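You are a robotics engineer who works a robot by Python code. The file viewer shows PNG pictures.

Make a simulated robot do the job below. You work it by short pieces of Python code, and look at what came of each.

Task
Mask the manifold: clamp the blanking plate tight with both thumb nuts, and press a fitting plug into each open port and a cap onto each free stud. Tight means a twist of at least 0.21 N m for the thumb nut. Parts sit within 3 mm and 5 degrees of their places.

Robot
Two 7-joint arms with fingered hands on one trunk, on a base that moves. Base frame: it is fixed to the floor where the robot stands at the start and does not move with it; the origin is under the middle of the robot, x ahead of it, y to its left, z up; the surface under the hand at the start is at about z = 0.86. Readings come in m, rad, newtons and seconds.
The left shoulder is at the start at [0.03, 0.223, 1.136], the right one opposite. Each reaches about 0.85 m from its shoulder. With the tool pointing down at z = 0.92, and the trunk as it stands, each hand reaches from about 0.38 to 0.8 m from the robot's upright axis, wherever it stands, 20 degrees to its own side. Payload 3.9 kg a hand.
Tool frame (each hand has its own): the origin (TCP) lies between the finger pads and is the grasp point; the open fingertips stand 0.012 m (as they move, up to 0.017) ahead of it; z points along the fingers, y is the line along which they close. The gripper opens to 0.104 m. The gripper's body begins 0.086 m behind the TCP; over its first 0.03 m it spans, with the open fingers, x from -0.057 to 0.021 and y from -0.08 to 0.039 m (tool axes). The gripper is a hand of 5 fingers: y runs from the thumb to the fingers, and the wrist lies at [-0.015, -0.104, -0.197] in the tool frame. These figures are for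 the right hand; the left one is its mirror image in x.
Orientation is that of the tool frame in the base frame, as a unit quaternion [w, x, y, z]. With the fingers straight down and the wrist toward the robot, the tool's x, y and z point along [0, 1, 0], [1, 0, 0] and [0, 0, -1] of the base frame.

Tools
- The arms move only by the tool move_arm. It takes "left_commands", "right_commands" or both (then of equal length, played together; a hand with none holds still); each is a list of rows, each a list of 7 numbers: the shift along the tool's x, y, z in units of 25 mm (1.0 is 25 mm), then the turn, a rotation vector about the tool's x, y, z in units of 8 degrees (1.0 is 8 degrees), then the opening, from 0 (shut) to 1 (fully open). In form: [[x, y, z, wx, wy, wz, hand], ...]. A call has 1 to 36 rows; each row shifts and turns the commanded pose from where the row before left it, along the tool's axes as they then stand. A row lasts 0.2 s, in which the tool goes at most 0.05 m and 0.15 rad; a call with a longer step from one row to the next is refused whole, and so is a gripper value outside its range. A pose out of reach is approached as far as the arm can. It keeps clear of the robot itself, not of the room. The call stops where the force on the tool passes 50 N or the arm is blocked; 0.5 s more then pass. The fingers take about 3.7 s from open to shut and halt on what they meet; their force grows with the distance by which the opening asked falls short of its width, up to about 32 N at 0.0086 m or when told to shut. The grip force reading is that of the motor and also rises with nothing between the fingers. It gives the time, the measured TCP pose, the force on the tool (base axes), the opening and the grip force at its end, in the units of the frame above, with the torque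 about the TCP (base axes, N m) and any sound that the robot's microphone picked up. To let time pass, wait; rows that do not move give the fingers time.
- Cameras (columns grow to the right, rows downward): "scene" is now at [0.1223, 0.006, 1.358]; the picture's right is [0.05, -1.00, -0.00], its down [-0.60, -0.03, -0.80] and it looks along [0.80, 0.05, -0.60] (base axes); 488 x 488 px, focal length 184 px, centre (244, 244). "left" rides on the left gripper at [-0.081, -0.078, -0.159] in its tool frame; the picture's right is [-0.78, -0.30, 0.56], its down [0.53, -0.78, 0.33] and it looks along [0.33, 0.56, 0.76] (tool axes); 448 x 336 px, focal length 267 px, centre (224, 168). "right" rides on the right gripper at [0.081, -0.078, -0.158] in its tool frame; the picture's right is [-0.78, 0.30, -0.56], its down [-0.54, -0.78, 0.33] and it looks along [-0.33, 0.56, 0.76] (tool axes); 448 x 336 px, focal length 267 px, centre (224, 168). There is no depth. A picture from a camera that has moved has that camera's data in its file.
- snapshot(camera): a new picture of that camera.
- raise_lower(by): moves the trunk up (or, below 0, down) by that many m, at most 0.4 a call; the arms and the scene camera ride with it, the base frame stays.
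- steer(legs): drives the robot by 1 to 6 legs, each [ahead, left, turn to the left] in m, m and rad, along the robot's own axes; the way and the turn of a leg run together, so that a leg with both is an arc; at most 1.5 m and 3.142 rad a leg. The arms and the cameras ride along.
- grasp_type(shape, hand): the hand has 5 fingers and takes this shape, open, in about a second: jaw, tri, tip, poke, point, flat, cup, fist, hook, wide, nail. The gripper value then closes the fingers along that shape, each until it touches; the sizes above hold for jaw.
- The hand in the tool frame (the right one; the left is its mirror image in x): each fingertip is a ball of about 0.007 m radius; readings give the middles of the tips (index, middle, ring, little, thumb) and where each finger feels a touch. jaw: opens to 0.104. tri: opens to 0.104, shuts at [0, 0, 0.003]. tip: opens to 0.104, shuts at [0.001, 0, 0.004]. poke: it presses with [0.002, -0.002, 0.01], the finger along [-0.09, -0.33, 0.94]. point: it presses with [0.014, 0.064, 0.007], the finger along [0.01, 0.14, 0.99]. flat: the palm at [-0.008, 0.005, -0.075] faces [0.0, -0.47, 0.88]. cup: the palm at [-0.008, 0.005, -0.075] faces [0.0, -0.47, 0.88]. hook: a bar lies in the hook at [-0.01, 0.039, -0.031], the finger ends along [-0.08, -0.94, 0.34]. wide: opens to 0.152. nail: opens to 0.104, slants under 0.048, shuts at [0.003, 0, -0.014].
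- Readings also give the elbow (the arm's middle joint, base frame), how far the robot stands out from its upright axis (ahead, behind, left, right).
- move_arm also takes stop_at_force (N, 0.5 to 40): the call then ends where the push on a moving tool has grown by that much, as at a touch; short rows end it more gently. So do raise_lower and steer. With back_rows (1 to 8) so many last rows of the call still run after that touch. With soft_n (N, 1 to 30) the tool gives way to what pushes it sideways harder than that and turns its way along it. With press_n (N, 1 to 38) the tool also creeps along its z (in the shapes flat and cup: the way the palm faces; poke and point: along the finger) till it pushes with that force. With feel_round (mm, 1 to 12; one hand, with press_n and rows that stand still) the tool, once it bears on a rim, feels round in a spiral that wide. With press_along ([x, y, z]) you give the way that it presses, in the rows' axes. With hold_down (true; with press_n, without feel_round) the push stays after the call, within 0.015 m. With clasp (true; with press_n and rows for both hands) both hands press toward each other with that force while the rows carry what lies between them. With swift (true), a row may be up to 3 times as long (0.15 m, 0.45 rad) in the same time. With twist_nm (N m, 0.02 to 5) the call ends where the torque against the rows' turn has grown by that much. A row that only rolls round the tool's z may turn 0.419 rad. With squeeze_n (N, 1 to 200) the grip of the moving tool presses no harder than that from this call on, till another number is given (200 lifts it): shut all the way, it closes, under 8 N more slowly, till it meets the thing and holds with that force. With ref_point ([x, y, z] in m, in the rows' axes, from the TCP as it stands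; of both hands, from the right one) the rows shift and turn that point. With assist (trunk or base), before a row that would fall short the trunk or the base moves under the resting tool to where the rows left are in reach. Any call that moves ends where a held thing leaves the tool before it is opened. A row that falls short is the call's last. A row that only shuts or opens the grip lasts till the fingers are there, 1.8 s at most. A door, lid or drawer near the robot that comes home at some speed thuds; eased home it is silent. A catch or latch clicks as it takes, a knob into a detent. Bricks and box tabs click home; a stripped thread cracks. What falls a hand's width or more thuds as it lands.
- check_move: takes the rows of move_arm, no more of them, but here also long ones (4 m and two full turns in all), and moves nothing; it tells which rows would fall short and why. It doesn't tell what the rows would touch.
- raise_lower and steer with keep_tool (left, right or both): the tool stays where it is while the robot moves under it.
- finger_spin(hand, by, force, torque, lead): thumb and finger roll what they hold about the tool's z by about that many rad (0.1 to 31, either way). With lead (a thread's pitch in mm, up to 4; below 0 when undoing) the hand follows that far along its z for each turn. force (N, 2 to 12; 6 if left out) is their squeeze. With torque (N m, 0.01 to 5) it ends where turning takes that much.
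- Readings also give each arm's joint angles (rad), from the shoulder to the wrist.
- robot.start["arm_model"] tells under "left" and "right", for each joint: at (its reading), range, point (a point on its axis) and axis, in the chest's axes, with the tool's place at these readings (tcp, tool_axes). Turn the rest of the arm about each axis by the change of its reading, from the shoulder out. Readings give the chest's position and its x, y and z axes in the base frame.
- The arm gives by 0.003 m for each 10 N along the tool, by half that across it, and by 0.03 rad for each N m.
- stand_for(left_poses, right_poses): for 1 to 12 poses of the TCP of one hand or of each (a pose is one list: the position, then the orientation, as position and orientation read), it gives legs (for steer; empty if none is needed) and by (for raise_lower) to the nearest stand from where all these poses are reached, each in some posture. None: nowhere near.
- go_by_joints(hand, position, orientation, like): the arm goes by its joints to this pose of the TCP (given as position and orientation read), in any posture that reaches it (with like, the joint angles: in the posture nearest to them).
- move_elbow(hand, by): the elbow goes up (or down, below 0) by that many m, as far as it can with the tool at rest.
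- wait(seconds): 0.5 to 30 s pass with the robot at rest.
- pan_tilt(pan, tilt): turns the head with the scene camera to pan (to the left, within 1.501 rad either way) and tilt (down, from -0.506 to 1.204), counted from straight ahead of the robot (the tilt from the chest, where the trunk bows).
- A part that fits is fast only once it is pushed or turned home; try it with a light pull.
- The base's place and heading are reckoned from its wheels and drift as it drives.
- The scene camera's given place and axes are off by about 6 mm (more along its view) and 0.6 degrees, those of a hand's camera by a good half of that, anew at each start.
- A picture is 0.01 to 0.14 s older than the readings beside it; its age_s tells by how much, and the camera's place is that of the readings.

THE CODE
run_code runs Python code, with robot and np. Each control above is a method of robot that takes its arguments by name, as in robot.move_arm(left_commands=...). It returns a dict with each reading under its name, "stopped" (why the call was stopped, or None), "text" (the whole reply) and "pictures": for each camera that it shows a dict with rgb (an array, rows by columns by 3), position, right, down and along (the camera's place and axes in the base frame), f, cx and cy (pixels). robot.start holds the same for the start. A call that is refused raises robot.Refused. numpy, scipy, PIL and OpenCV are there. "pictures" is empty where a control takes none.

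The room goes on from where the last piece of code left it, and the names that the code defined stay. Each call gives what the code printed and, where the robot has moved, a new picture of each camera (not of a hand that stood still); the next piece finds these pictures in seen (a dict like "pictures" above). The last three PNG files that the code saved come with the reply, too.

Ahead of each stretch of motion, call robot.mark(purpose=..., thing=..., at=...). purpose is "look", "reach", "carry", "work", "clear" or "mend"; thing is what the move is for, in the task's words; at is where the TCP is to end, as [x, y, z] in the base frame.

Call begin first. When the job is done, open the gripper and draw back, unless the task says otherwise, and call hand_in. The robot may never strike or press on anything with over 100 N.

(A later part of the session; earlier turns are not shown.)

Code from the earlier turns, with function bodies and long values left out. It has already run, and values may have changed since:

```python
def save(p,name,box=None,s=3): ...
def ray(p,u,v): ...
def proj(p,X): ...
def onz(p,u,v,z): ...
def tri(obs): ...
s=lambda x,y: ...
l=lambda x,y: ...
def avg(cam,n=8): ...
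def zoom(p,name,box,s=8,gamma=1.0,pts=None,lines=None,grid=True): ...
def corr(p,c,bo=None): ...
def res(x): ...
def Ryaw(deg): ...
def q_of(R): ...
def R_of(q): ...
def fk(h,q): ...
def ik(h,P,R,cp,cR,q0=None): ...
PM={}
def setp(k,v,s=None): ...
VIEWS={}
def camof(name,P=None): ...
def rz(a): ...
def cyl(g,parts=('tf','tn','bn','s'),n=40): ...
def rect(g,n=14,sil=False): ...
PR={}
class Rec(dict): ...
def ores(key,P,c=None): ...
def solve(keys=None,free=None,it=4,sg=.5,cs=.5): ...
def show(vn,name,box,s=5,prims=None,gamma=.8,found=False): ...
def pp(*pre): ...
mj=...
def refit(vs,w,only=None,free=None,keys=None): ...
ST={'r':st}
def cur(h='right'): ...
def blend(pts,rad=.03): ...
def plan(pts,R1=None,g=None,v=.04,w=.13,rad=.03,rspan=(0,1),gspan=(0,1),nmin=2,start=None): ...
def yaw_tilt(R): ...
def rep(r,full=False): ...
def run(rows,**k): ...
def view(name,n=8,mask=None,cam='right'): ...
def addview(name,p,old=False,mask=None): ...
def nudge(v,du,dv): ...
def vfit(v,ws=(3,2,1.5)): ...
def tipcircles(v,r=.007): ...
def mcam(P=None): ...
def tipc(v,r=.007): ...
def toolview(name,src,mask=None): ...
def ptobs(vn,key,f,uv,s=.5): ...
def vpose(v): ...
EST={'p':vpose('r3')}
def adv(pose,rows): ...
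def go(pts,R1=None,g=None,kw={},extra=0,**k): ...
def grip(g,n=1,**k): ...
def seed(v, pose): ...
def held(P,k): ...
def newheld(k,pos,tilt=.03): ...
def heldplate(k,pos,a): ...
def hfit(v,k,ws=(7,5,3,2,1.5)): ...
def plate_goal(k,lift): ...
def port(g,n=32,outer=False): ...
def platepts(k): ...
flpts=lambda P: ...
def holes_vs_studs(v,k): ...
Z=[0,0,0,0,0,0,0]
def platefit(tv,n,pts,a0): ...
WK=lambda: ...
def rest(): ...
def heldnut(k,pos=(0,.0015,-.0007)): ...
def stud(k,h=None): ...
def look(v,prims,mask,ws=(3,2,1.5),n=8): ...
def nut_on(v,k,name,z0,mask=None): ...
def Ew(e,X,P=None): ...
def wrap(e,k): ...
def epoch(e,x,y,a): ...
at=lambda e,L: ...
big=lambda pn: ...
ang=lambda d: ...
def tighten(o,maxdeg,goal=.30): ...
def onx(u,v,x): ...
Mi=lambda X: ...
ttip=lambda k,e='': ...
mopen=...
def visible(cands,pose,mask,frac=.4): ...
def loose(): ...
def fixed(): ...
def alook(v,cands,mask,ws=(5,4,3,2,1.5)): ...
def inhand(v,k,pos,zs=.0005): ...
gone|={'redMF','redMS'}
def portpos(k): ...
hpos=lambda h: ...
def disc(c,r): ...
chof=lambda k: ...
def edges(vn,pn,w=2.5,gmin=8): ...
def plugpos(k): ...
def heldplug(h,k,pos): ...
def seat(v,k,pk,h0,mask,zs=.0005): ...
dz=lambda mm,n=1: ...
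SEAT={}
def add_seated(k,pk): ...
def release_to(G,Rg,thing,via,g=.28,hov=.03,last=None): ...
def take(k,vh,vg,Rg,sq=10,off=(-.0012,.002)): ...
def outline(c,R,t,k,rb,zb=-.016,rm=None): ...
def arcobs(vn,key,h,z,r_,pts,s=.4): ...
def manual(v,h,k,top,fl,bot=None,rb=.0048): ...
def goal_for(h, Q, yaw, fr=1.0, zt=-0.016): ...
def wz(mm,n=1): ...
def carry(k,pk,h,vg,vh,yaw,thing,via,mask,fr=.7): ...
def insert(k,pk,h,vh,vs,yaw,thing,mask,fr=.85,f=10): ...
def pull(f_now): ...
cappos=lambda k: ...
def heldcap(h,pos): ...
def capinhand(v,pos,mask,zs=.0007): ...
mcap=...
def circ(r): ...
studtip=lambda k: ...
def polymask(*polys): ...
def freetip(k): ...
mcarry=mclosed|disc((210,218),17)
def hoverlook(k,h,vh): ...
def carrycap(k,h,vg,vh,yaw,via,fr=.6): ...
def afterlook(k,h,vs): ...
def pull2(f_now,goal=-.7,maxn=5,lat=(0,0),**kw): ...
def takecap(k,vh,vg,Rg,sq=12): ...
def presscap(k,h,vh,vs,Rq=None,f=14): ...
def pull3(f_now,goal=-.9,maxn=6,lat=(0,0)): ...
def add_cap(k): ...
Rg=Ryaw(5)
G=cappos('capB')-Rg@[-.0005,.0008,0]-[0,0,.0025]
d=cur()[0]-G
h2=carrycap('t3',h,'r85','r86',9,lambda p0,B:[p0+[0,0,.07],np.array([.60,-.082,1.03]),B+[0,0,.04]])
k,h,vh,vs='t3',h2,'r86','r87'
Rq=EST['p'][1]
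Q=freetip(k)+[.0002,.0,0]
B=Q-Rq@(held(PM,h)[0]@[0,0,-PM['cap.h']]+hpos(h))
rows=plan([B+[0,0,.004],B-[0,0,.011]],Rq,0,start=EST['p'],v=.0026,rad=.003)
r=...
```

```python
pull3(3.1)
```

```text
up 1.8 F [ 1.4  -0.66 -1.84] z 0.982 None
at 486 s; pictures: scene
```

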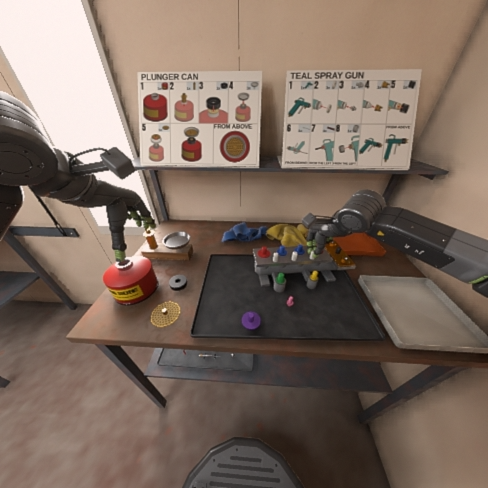

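```python
add_cap('t3')
c=fixed()+at('E2',list(SEAT)+['on_t1','on_t2','on_t3'])+loose()
for P_ in ([.62,-.13,1.08],[.60,-.15,1.07],[.58,-.13,1.07],[.58,-.12,1.10],[.62,-.17,1.08],[.56,-.12,1.06]):
    for yw in (9,0):
        v=visible(c,(np.array(P_),Ryaw(yw)),mopen|mj,.85);print(P_,yw,[q for q in c if q not in v])
```

```text
[0.62, -0.13, 1.08] 9 ['b1@E2', 'knob2@E2', 'nutF@E2', 'nutN@E2', 'in_b1@E2', 'in_p1@E2', 'pinkF', 'purpleF']
[0.62, -0.13, 1.08] 0 ['b1@E2', 'nutN@E2', 'in_b1@E2', 'in_p1@E2', 'on_t1@E2', 'pinkF', 'purpleF']
[0.6, -0.15, 1.07] 9 ['b1@E2', 'knob2@E2', 'nutN@E2', 'in_b1@E2', 'in_p1@E2', 'pinkF', 'purpleF']
[0.6, -0.15, 1.07] 0 ['b1@E2', 'in_b1@E2', 'in_p1@E2', 'on_t1@E2', 'pinkF', 'purpleF']
[0.58, -0.13, 1.07] 9 ['knob2@E2', 'nutF@E2', 'nutN@E2', 'in_p1@E2', 'purpleF']
[0.58, -0.13, 1.07] 0 ['b1@E2', 'nutN@E2', 'in_b1@E2', 'in_p1@E2', 'pinkF', 'purpleF']
[0.58, -0.12, 1.1] 9 ['knob2@E2', 'nutF@E2', 'nutN@E2', 'purpleF']
[0.58, -0.12, 1.1] 0 ['b1@E2', 'nutN@E2', 'in_b1@E2', 'in_p1@E2', 'pinkF', 'purpleF']
[0.62, -0.17, 1.08] 9 ['b1@E2', 'in_b1@E2', 'in_p1@E2', 'on_t1@E2', 'pinkF', 'purpleF']
[0.62, -0.17, 1.08] 0 ['b1@E2', 'in_b1@E2', 'in_p1@E2', 'in_p2@E2', 'on_t1@E2', 'pinkF', 'purpleF']
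[0.56, -0.12, 1.06] 9 ['knob2@E2', 'nutF@E2', 'nutN@E2', 'in_p1@E2', 'purpleF']
[0.56, -0.12, 1.06] 0 ['nutN@E2', 'in_p1@E2', 'purpleF']
at 486 s; pictures: none, as the robot has not moved
```

```python
EST['p']=(vpose('r87')[0]+[0,0,.001],cur()[1]);p0=EST['p'][0];E=np.array([.55,-.135,1.10])
robot.mark(purpose='clear',thing='white cap',at=[float(x) for x in E]);r=grip(.28,1)
if not r.get('heard'):
    go([p0+[0,0,.07],E],Ryaw(4),.7,rad=.04,rspan=(.3,.9),gspan=(.3,1),v=.03,extra=1)
    t_,Rt=alook('r88',c,mopen|mj)
    show('r88','a.png',(0,0,448,336),2.5,prims=c)
    zoom(VIEWS['r88']['p'],'b.png',(0,30,260,230),4.5,.8)
    zoom(avg('scene',8),'c.png',(180,215,400,350),5.5,.8)
```

```text
time_s: 487.8 | position: [0.6931, -0.0449, 0.9838] | force: [0.8, -0.6, 0.6] | mean force: [0.33, 0.11, -0.84] | ft_torque: [0.01, -0.02, -0.02] | gripper_width: 0.0303 | finger_force: 0.0 | fingertips: [[0.0092, 0.0206, 0.0039], [-0.0092, 0.0213, 0.0039], [-0.0257, -0.0057, -0.056], [-0.0374, -0.0082, -0.0624], [-0.0007, -0.0216, 0.0026]] | joint angles: [1.651, 0.771, -1.438, 1.627, -1.988, 1.229, -2.389] | elbow: [0.3781, -0.2855, 1.1395] | right joints allow a turn about the tool's z of: [2.269, -0.349] | stands out: [0.654, 0.392, 0.553, 0.508] | chest position: [0.0924, 0.1486, 1.138] | yaw,tilt (np.float64(8.6), array([-0.21, -0.42]))
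time_s: 490.3 | position: [0.5491, -0.1347, 1.1005] | force: [0.0, -0.6, -0.6] | ft_torque: [0.01, 0.01, 0.02] | gripper_width: 0.0752 | finger_force: 0.1 | fingertips: [[0.0091, 0.0433, 0.004], [-0.0085, 0.0438, 0.0037], [-0.0246, -0.0072, -0.055], [-0.0374, -0.0082, -0.0624], [0.0003, -0.0443, 0.0034]] | joint angles: [1.857, 1.178, -1.253, 2.04, -1.719, 1.538, -2.361] | elbow: [0.2676, -0.3679, 1.1719] | right joints allow a turn about the tool's z of: [2.793, -0.524] | stands out: [0.521, 0.393, 0.552, 0.591] | chest position: [0.09, 0.1487, 1.1373] | yaw,tilt (np.float64(4.46), array([-0.09,  0.24]))
  est [ 0.55  -0.135  1.1  ] read-est mm [-0.9  0.3  0.5]
['top@E2', 'b1@E2', 'b2@E2', 'plate2@E2', 'knob2@E2', 'nutF@E2', 'nutN@E2', 'in_p4@E2', 'in_b2@E2', 'in_p3@E2', 'in_b1@E2', 'in_p1@E2', 'in_p2@E2', 'on_t1@E2', 'on_t2@E2', 'on_t3@E2', 'pinkF']
r88 fit 0.37 [ 0.5487 -0.1357  1.1013] (np.float64(4.3), array([-0.22,  0.35])) seen-est mm [-1.3 -0.7  1.3]
at 490 s; pictures: scene, right, a.png, b.png, c.png
```

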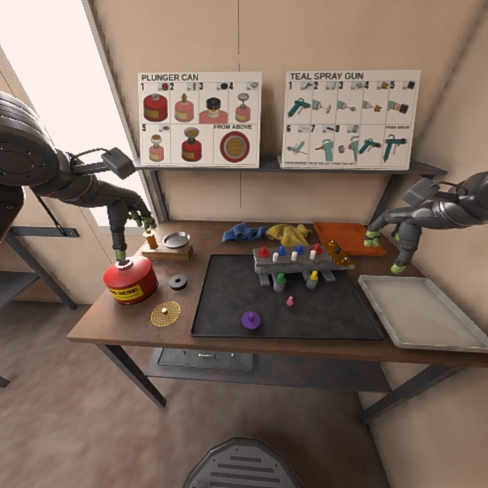

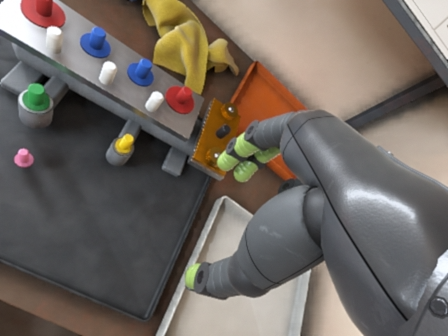

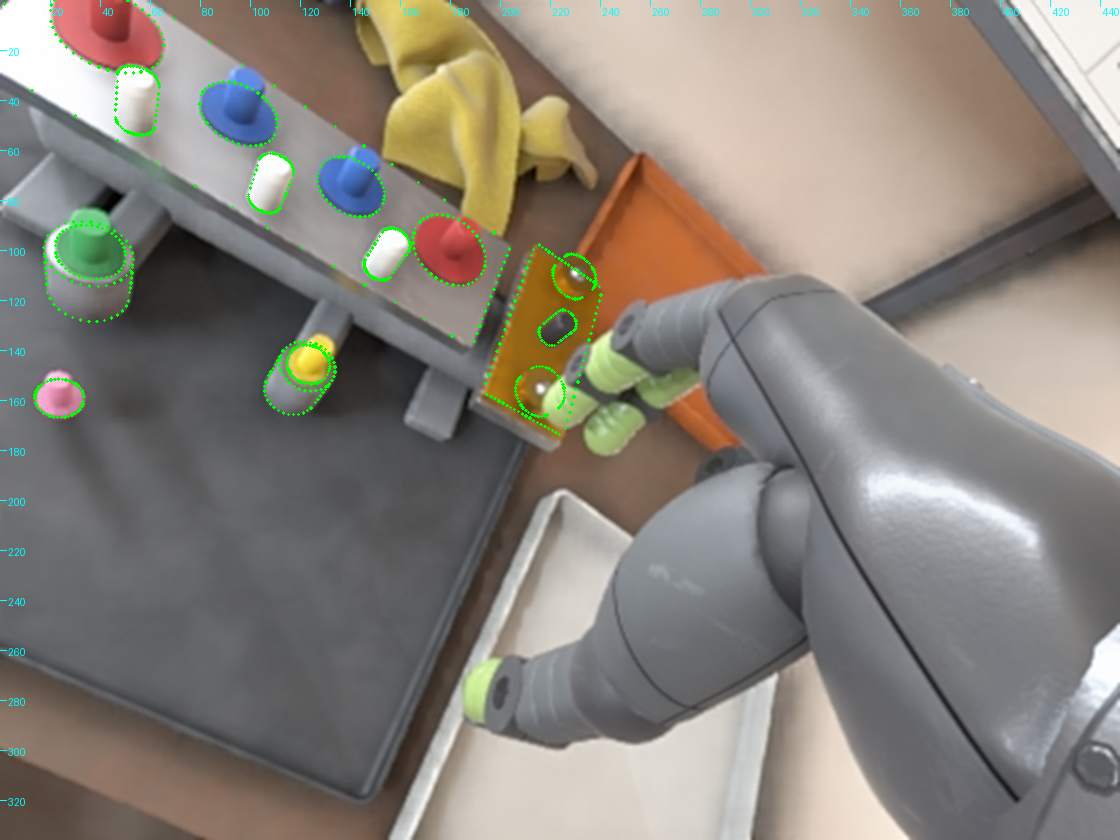

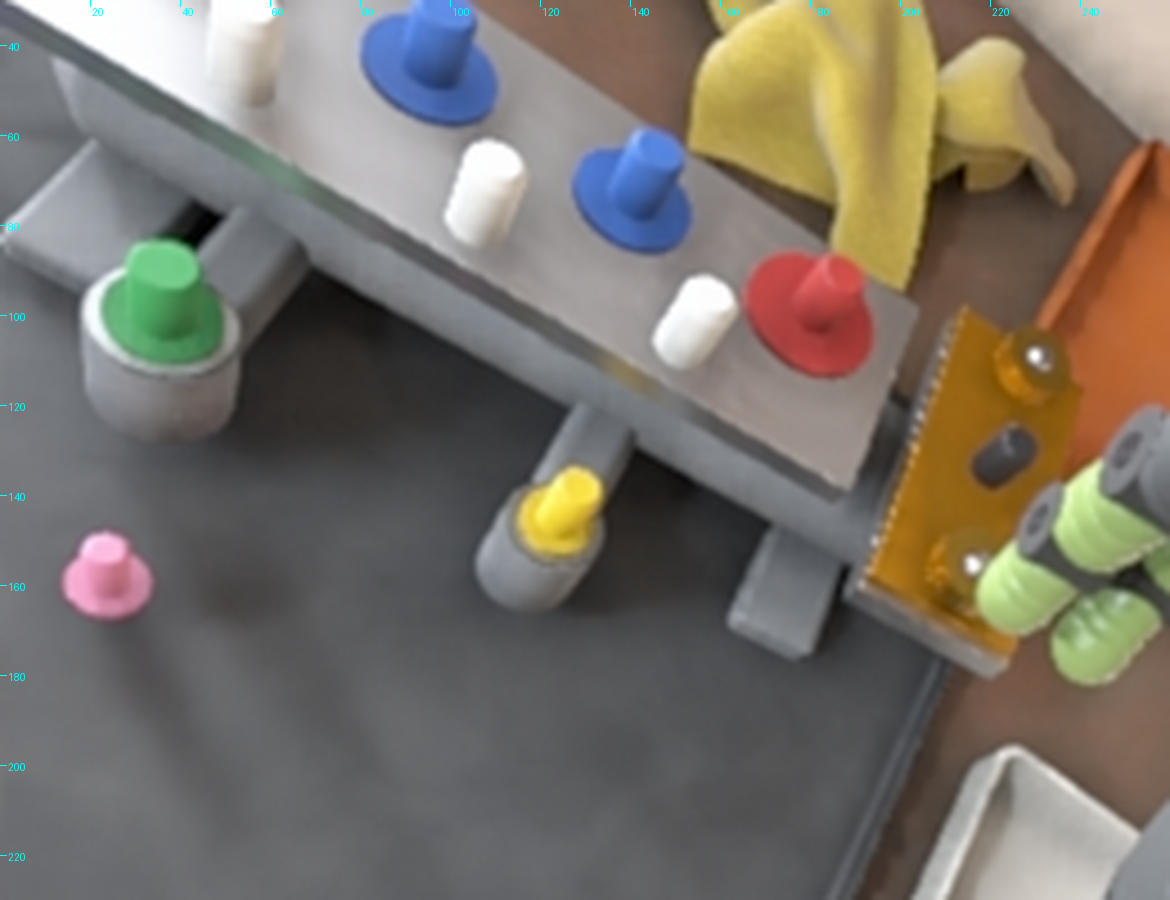

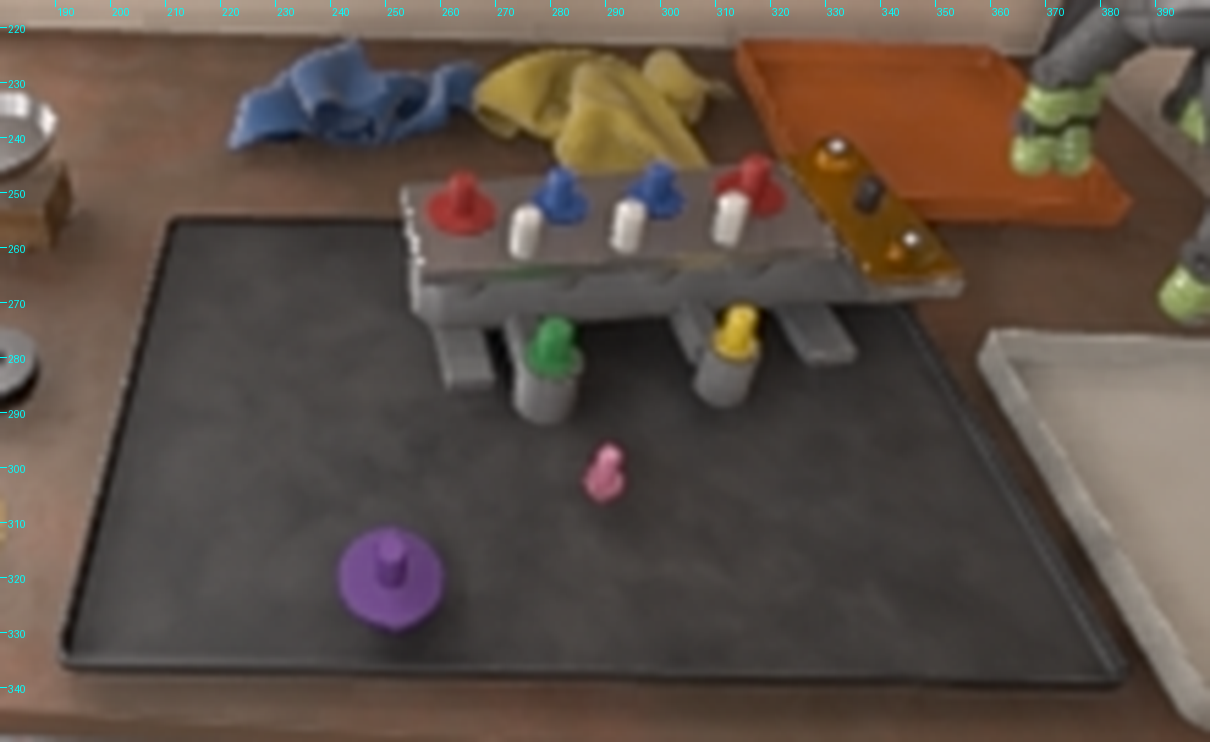

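```python
solve(WK());pp('on_');pp('in_')
u=portpos('p1')-portpos('p4');u/=np.linalg.norm(u);nrm=np.array([u[1],-u[0],0])
X=PR['top@E2'](np.array([.6,0,1.3]))[0](PM);d=X@nrm;dmax,dmin=d.max(),d.min();mid=(dmax+dmin)/2;off=mid-portpos('b1')@nrm
print(dmin,dmax,off)
S=np.linspace((X@u).min(),(X@u).max(),14);C=np.array([s*u+(mid+off)*nrm+[0,0,.917] for s in S])
best=[]
for v in VIEWS:
    if not v.startswith('r') or not v[1:].isdigit(): continue
    try: cm=camof(v)
    except Exception: continue
    o=cm['position'];uv=proj(cm,C);t=(.9587-o[2])/(C[:,2]-o[2]);H=o+t[:,None]*(C-o)
    m=VIEWS[v]['mask'] if VIEWS[v]['mask'] is not None else mj
    ok=(H@nrm>dmax)&(uv[:,0]>3)&(uv[:,0]<445)&(uv[:,1]>3)&(uv[:,1]<333)&((C-o)@cm['along']>0)
    ok&=~m[np.clip(uv[:,1].astype(int),0,335),np.clip(uv[:,0].astype(int),0,447)]
    best.append((ok[:7].sum(),ok.sum(),v,''.join('x' if q else '.' for q in ok)))
best.sort(reverse=True);print(best[:8])
for (a,b,v,s),fn in zip([best[0],best[3]],('a.png','b.png')): zoom(VIEWS[v]['p'],fn,(0,0,448,336),2.2,.8,list(proj(camof(v),C)))
```

```text
on_t1.dx=-0.2(0.8)  on_t1.dy=0.3(0.6)  on_t1.dz=0.2(1.0)  on_t2.dx=-0.1(0.8)  on_t2.dy=0.5(0.4)  on_t2.dz=0.0(1.1)  on_t3.dx=-0.1(0.8)  on_t3.dy=0.3(0.5)  on_t3.dz=-0.2(1.1)
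in_p4.dz=2.8(0.2)  in_p4.dx=0.2(0.1)  in_p4.dy=-0.2(0.2)  in_b2.dz=2.6(0.1)  in_b2.dx=-0.1(0.1)  in_b2.dy=0.1(0.1)  in_p3.dz=2.9(0.1)  in_p3.dx=0.6(0.1)  in_p3.dy=-0.4(0.1)  in_b1.dz=2.3(0.2)  in_b1.dx=0.1(0.0)  in_b1.dy=-0.2(0.1)  in_p1.dz=3.4(0.2)  in_p1.dx=0.3(0.1)  in_p1.dy=-0.2(0.1)  in_p2.dz=2.8(0.3)  in_p2.dx=0.9(0.2)  in_p2.dy=-0.3(0.1)
0.6643465819962658 0.7479651601619838 0.0766631548533403
[(np.int64(7), np.int64(14), 'r1', 'xxxxxxxxxxxxxx'), (np.int64(7), np.int64(14), 'r0', 'xxxxxxxxxxxxxx'), (np.int64(7), np.int64(11), 'r60', 'xxxxxxxxxxx...'), (np.int64(7), np.int64(9), 'r48', 'xxxxxxxxx.....'), (np.int64(7), np.int64(9), 'r47', 'xxxxxxxxx.....'), (np.int64(7), np.int64(8), 'r12', 'xxxxxxxx......'), (np.int64(6), np.int64(6), 'r53', 'xxxxxx........'), (np.int64(6), np.int64(6), 'r52', 'xxxxxx........')]
at 490 s; pictures: a.png, b.png
```

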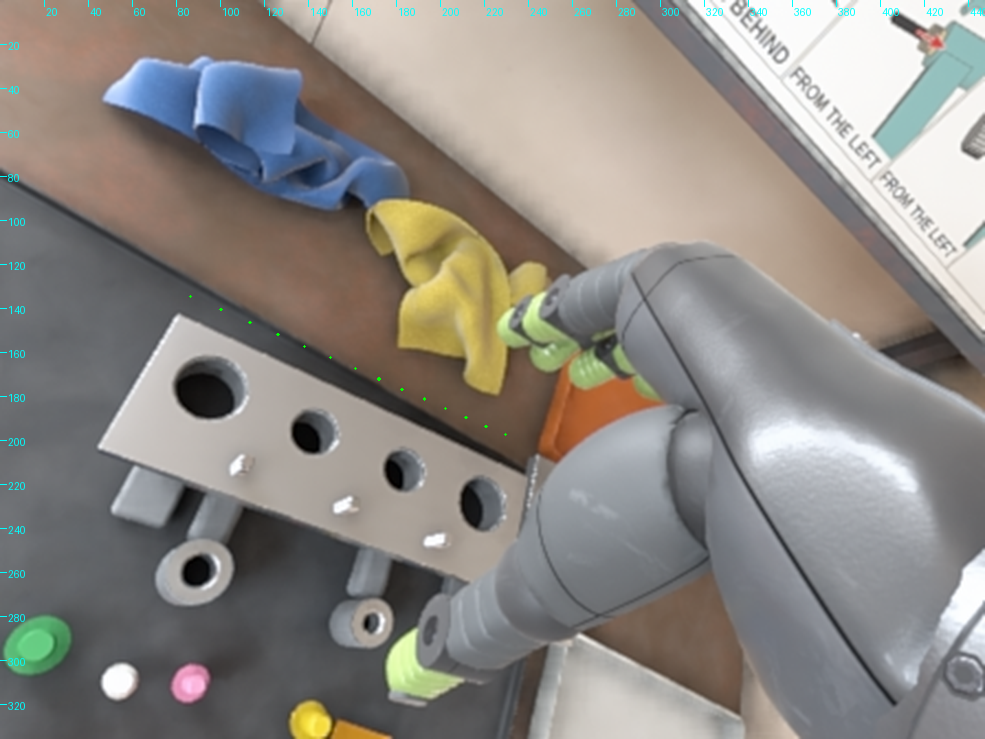

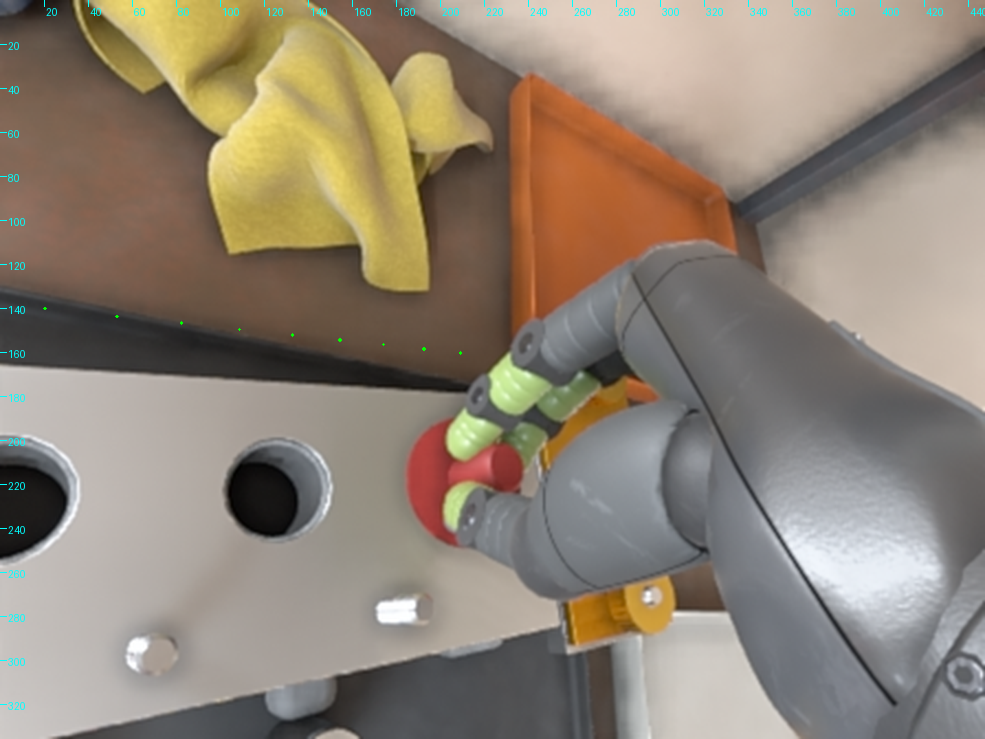

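Request:
hand_in()

```text
Handed in.
```

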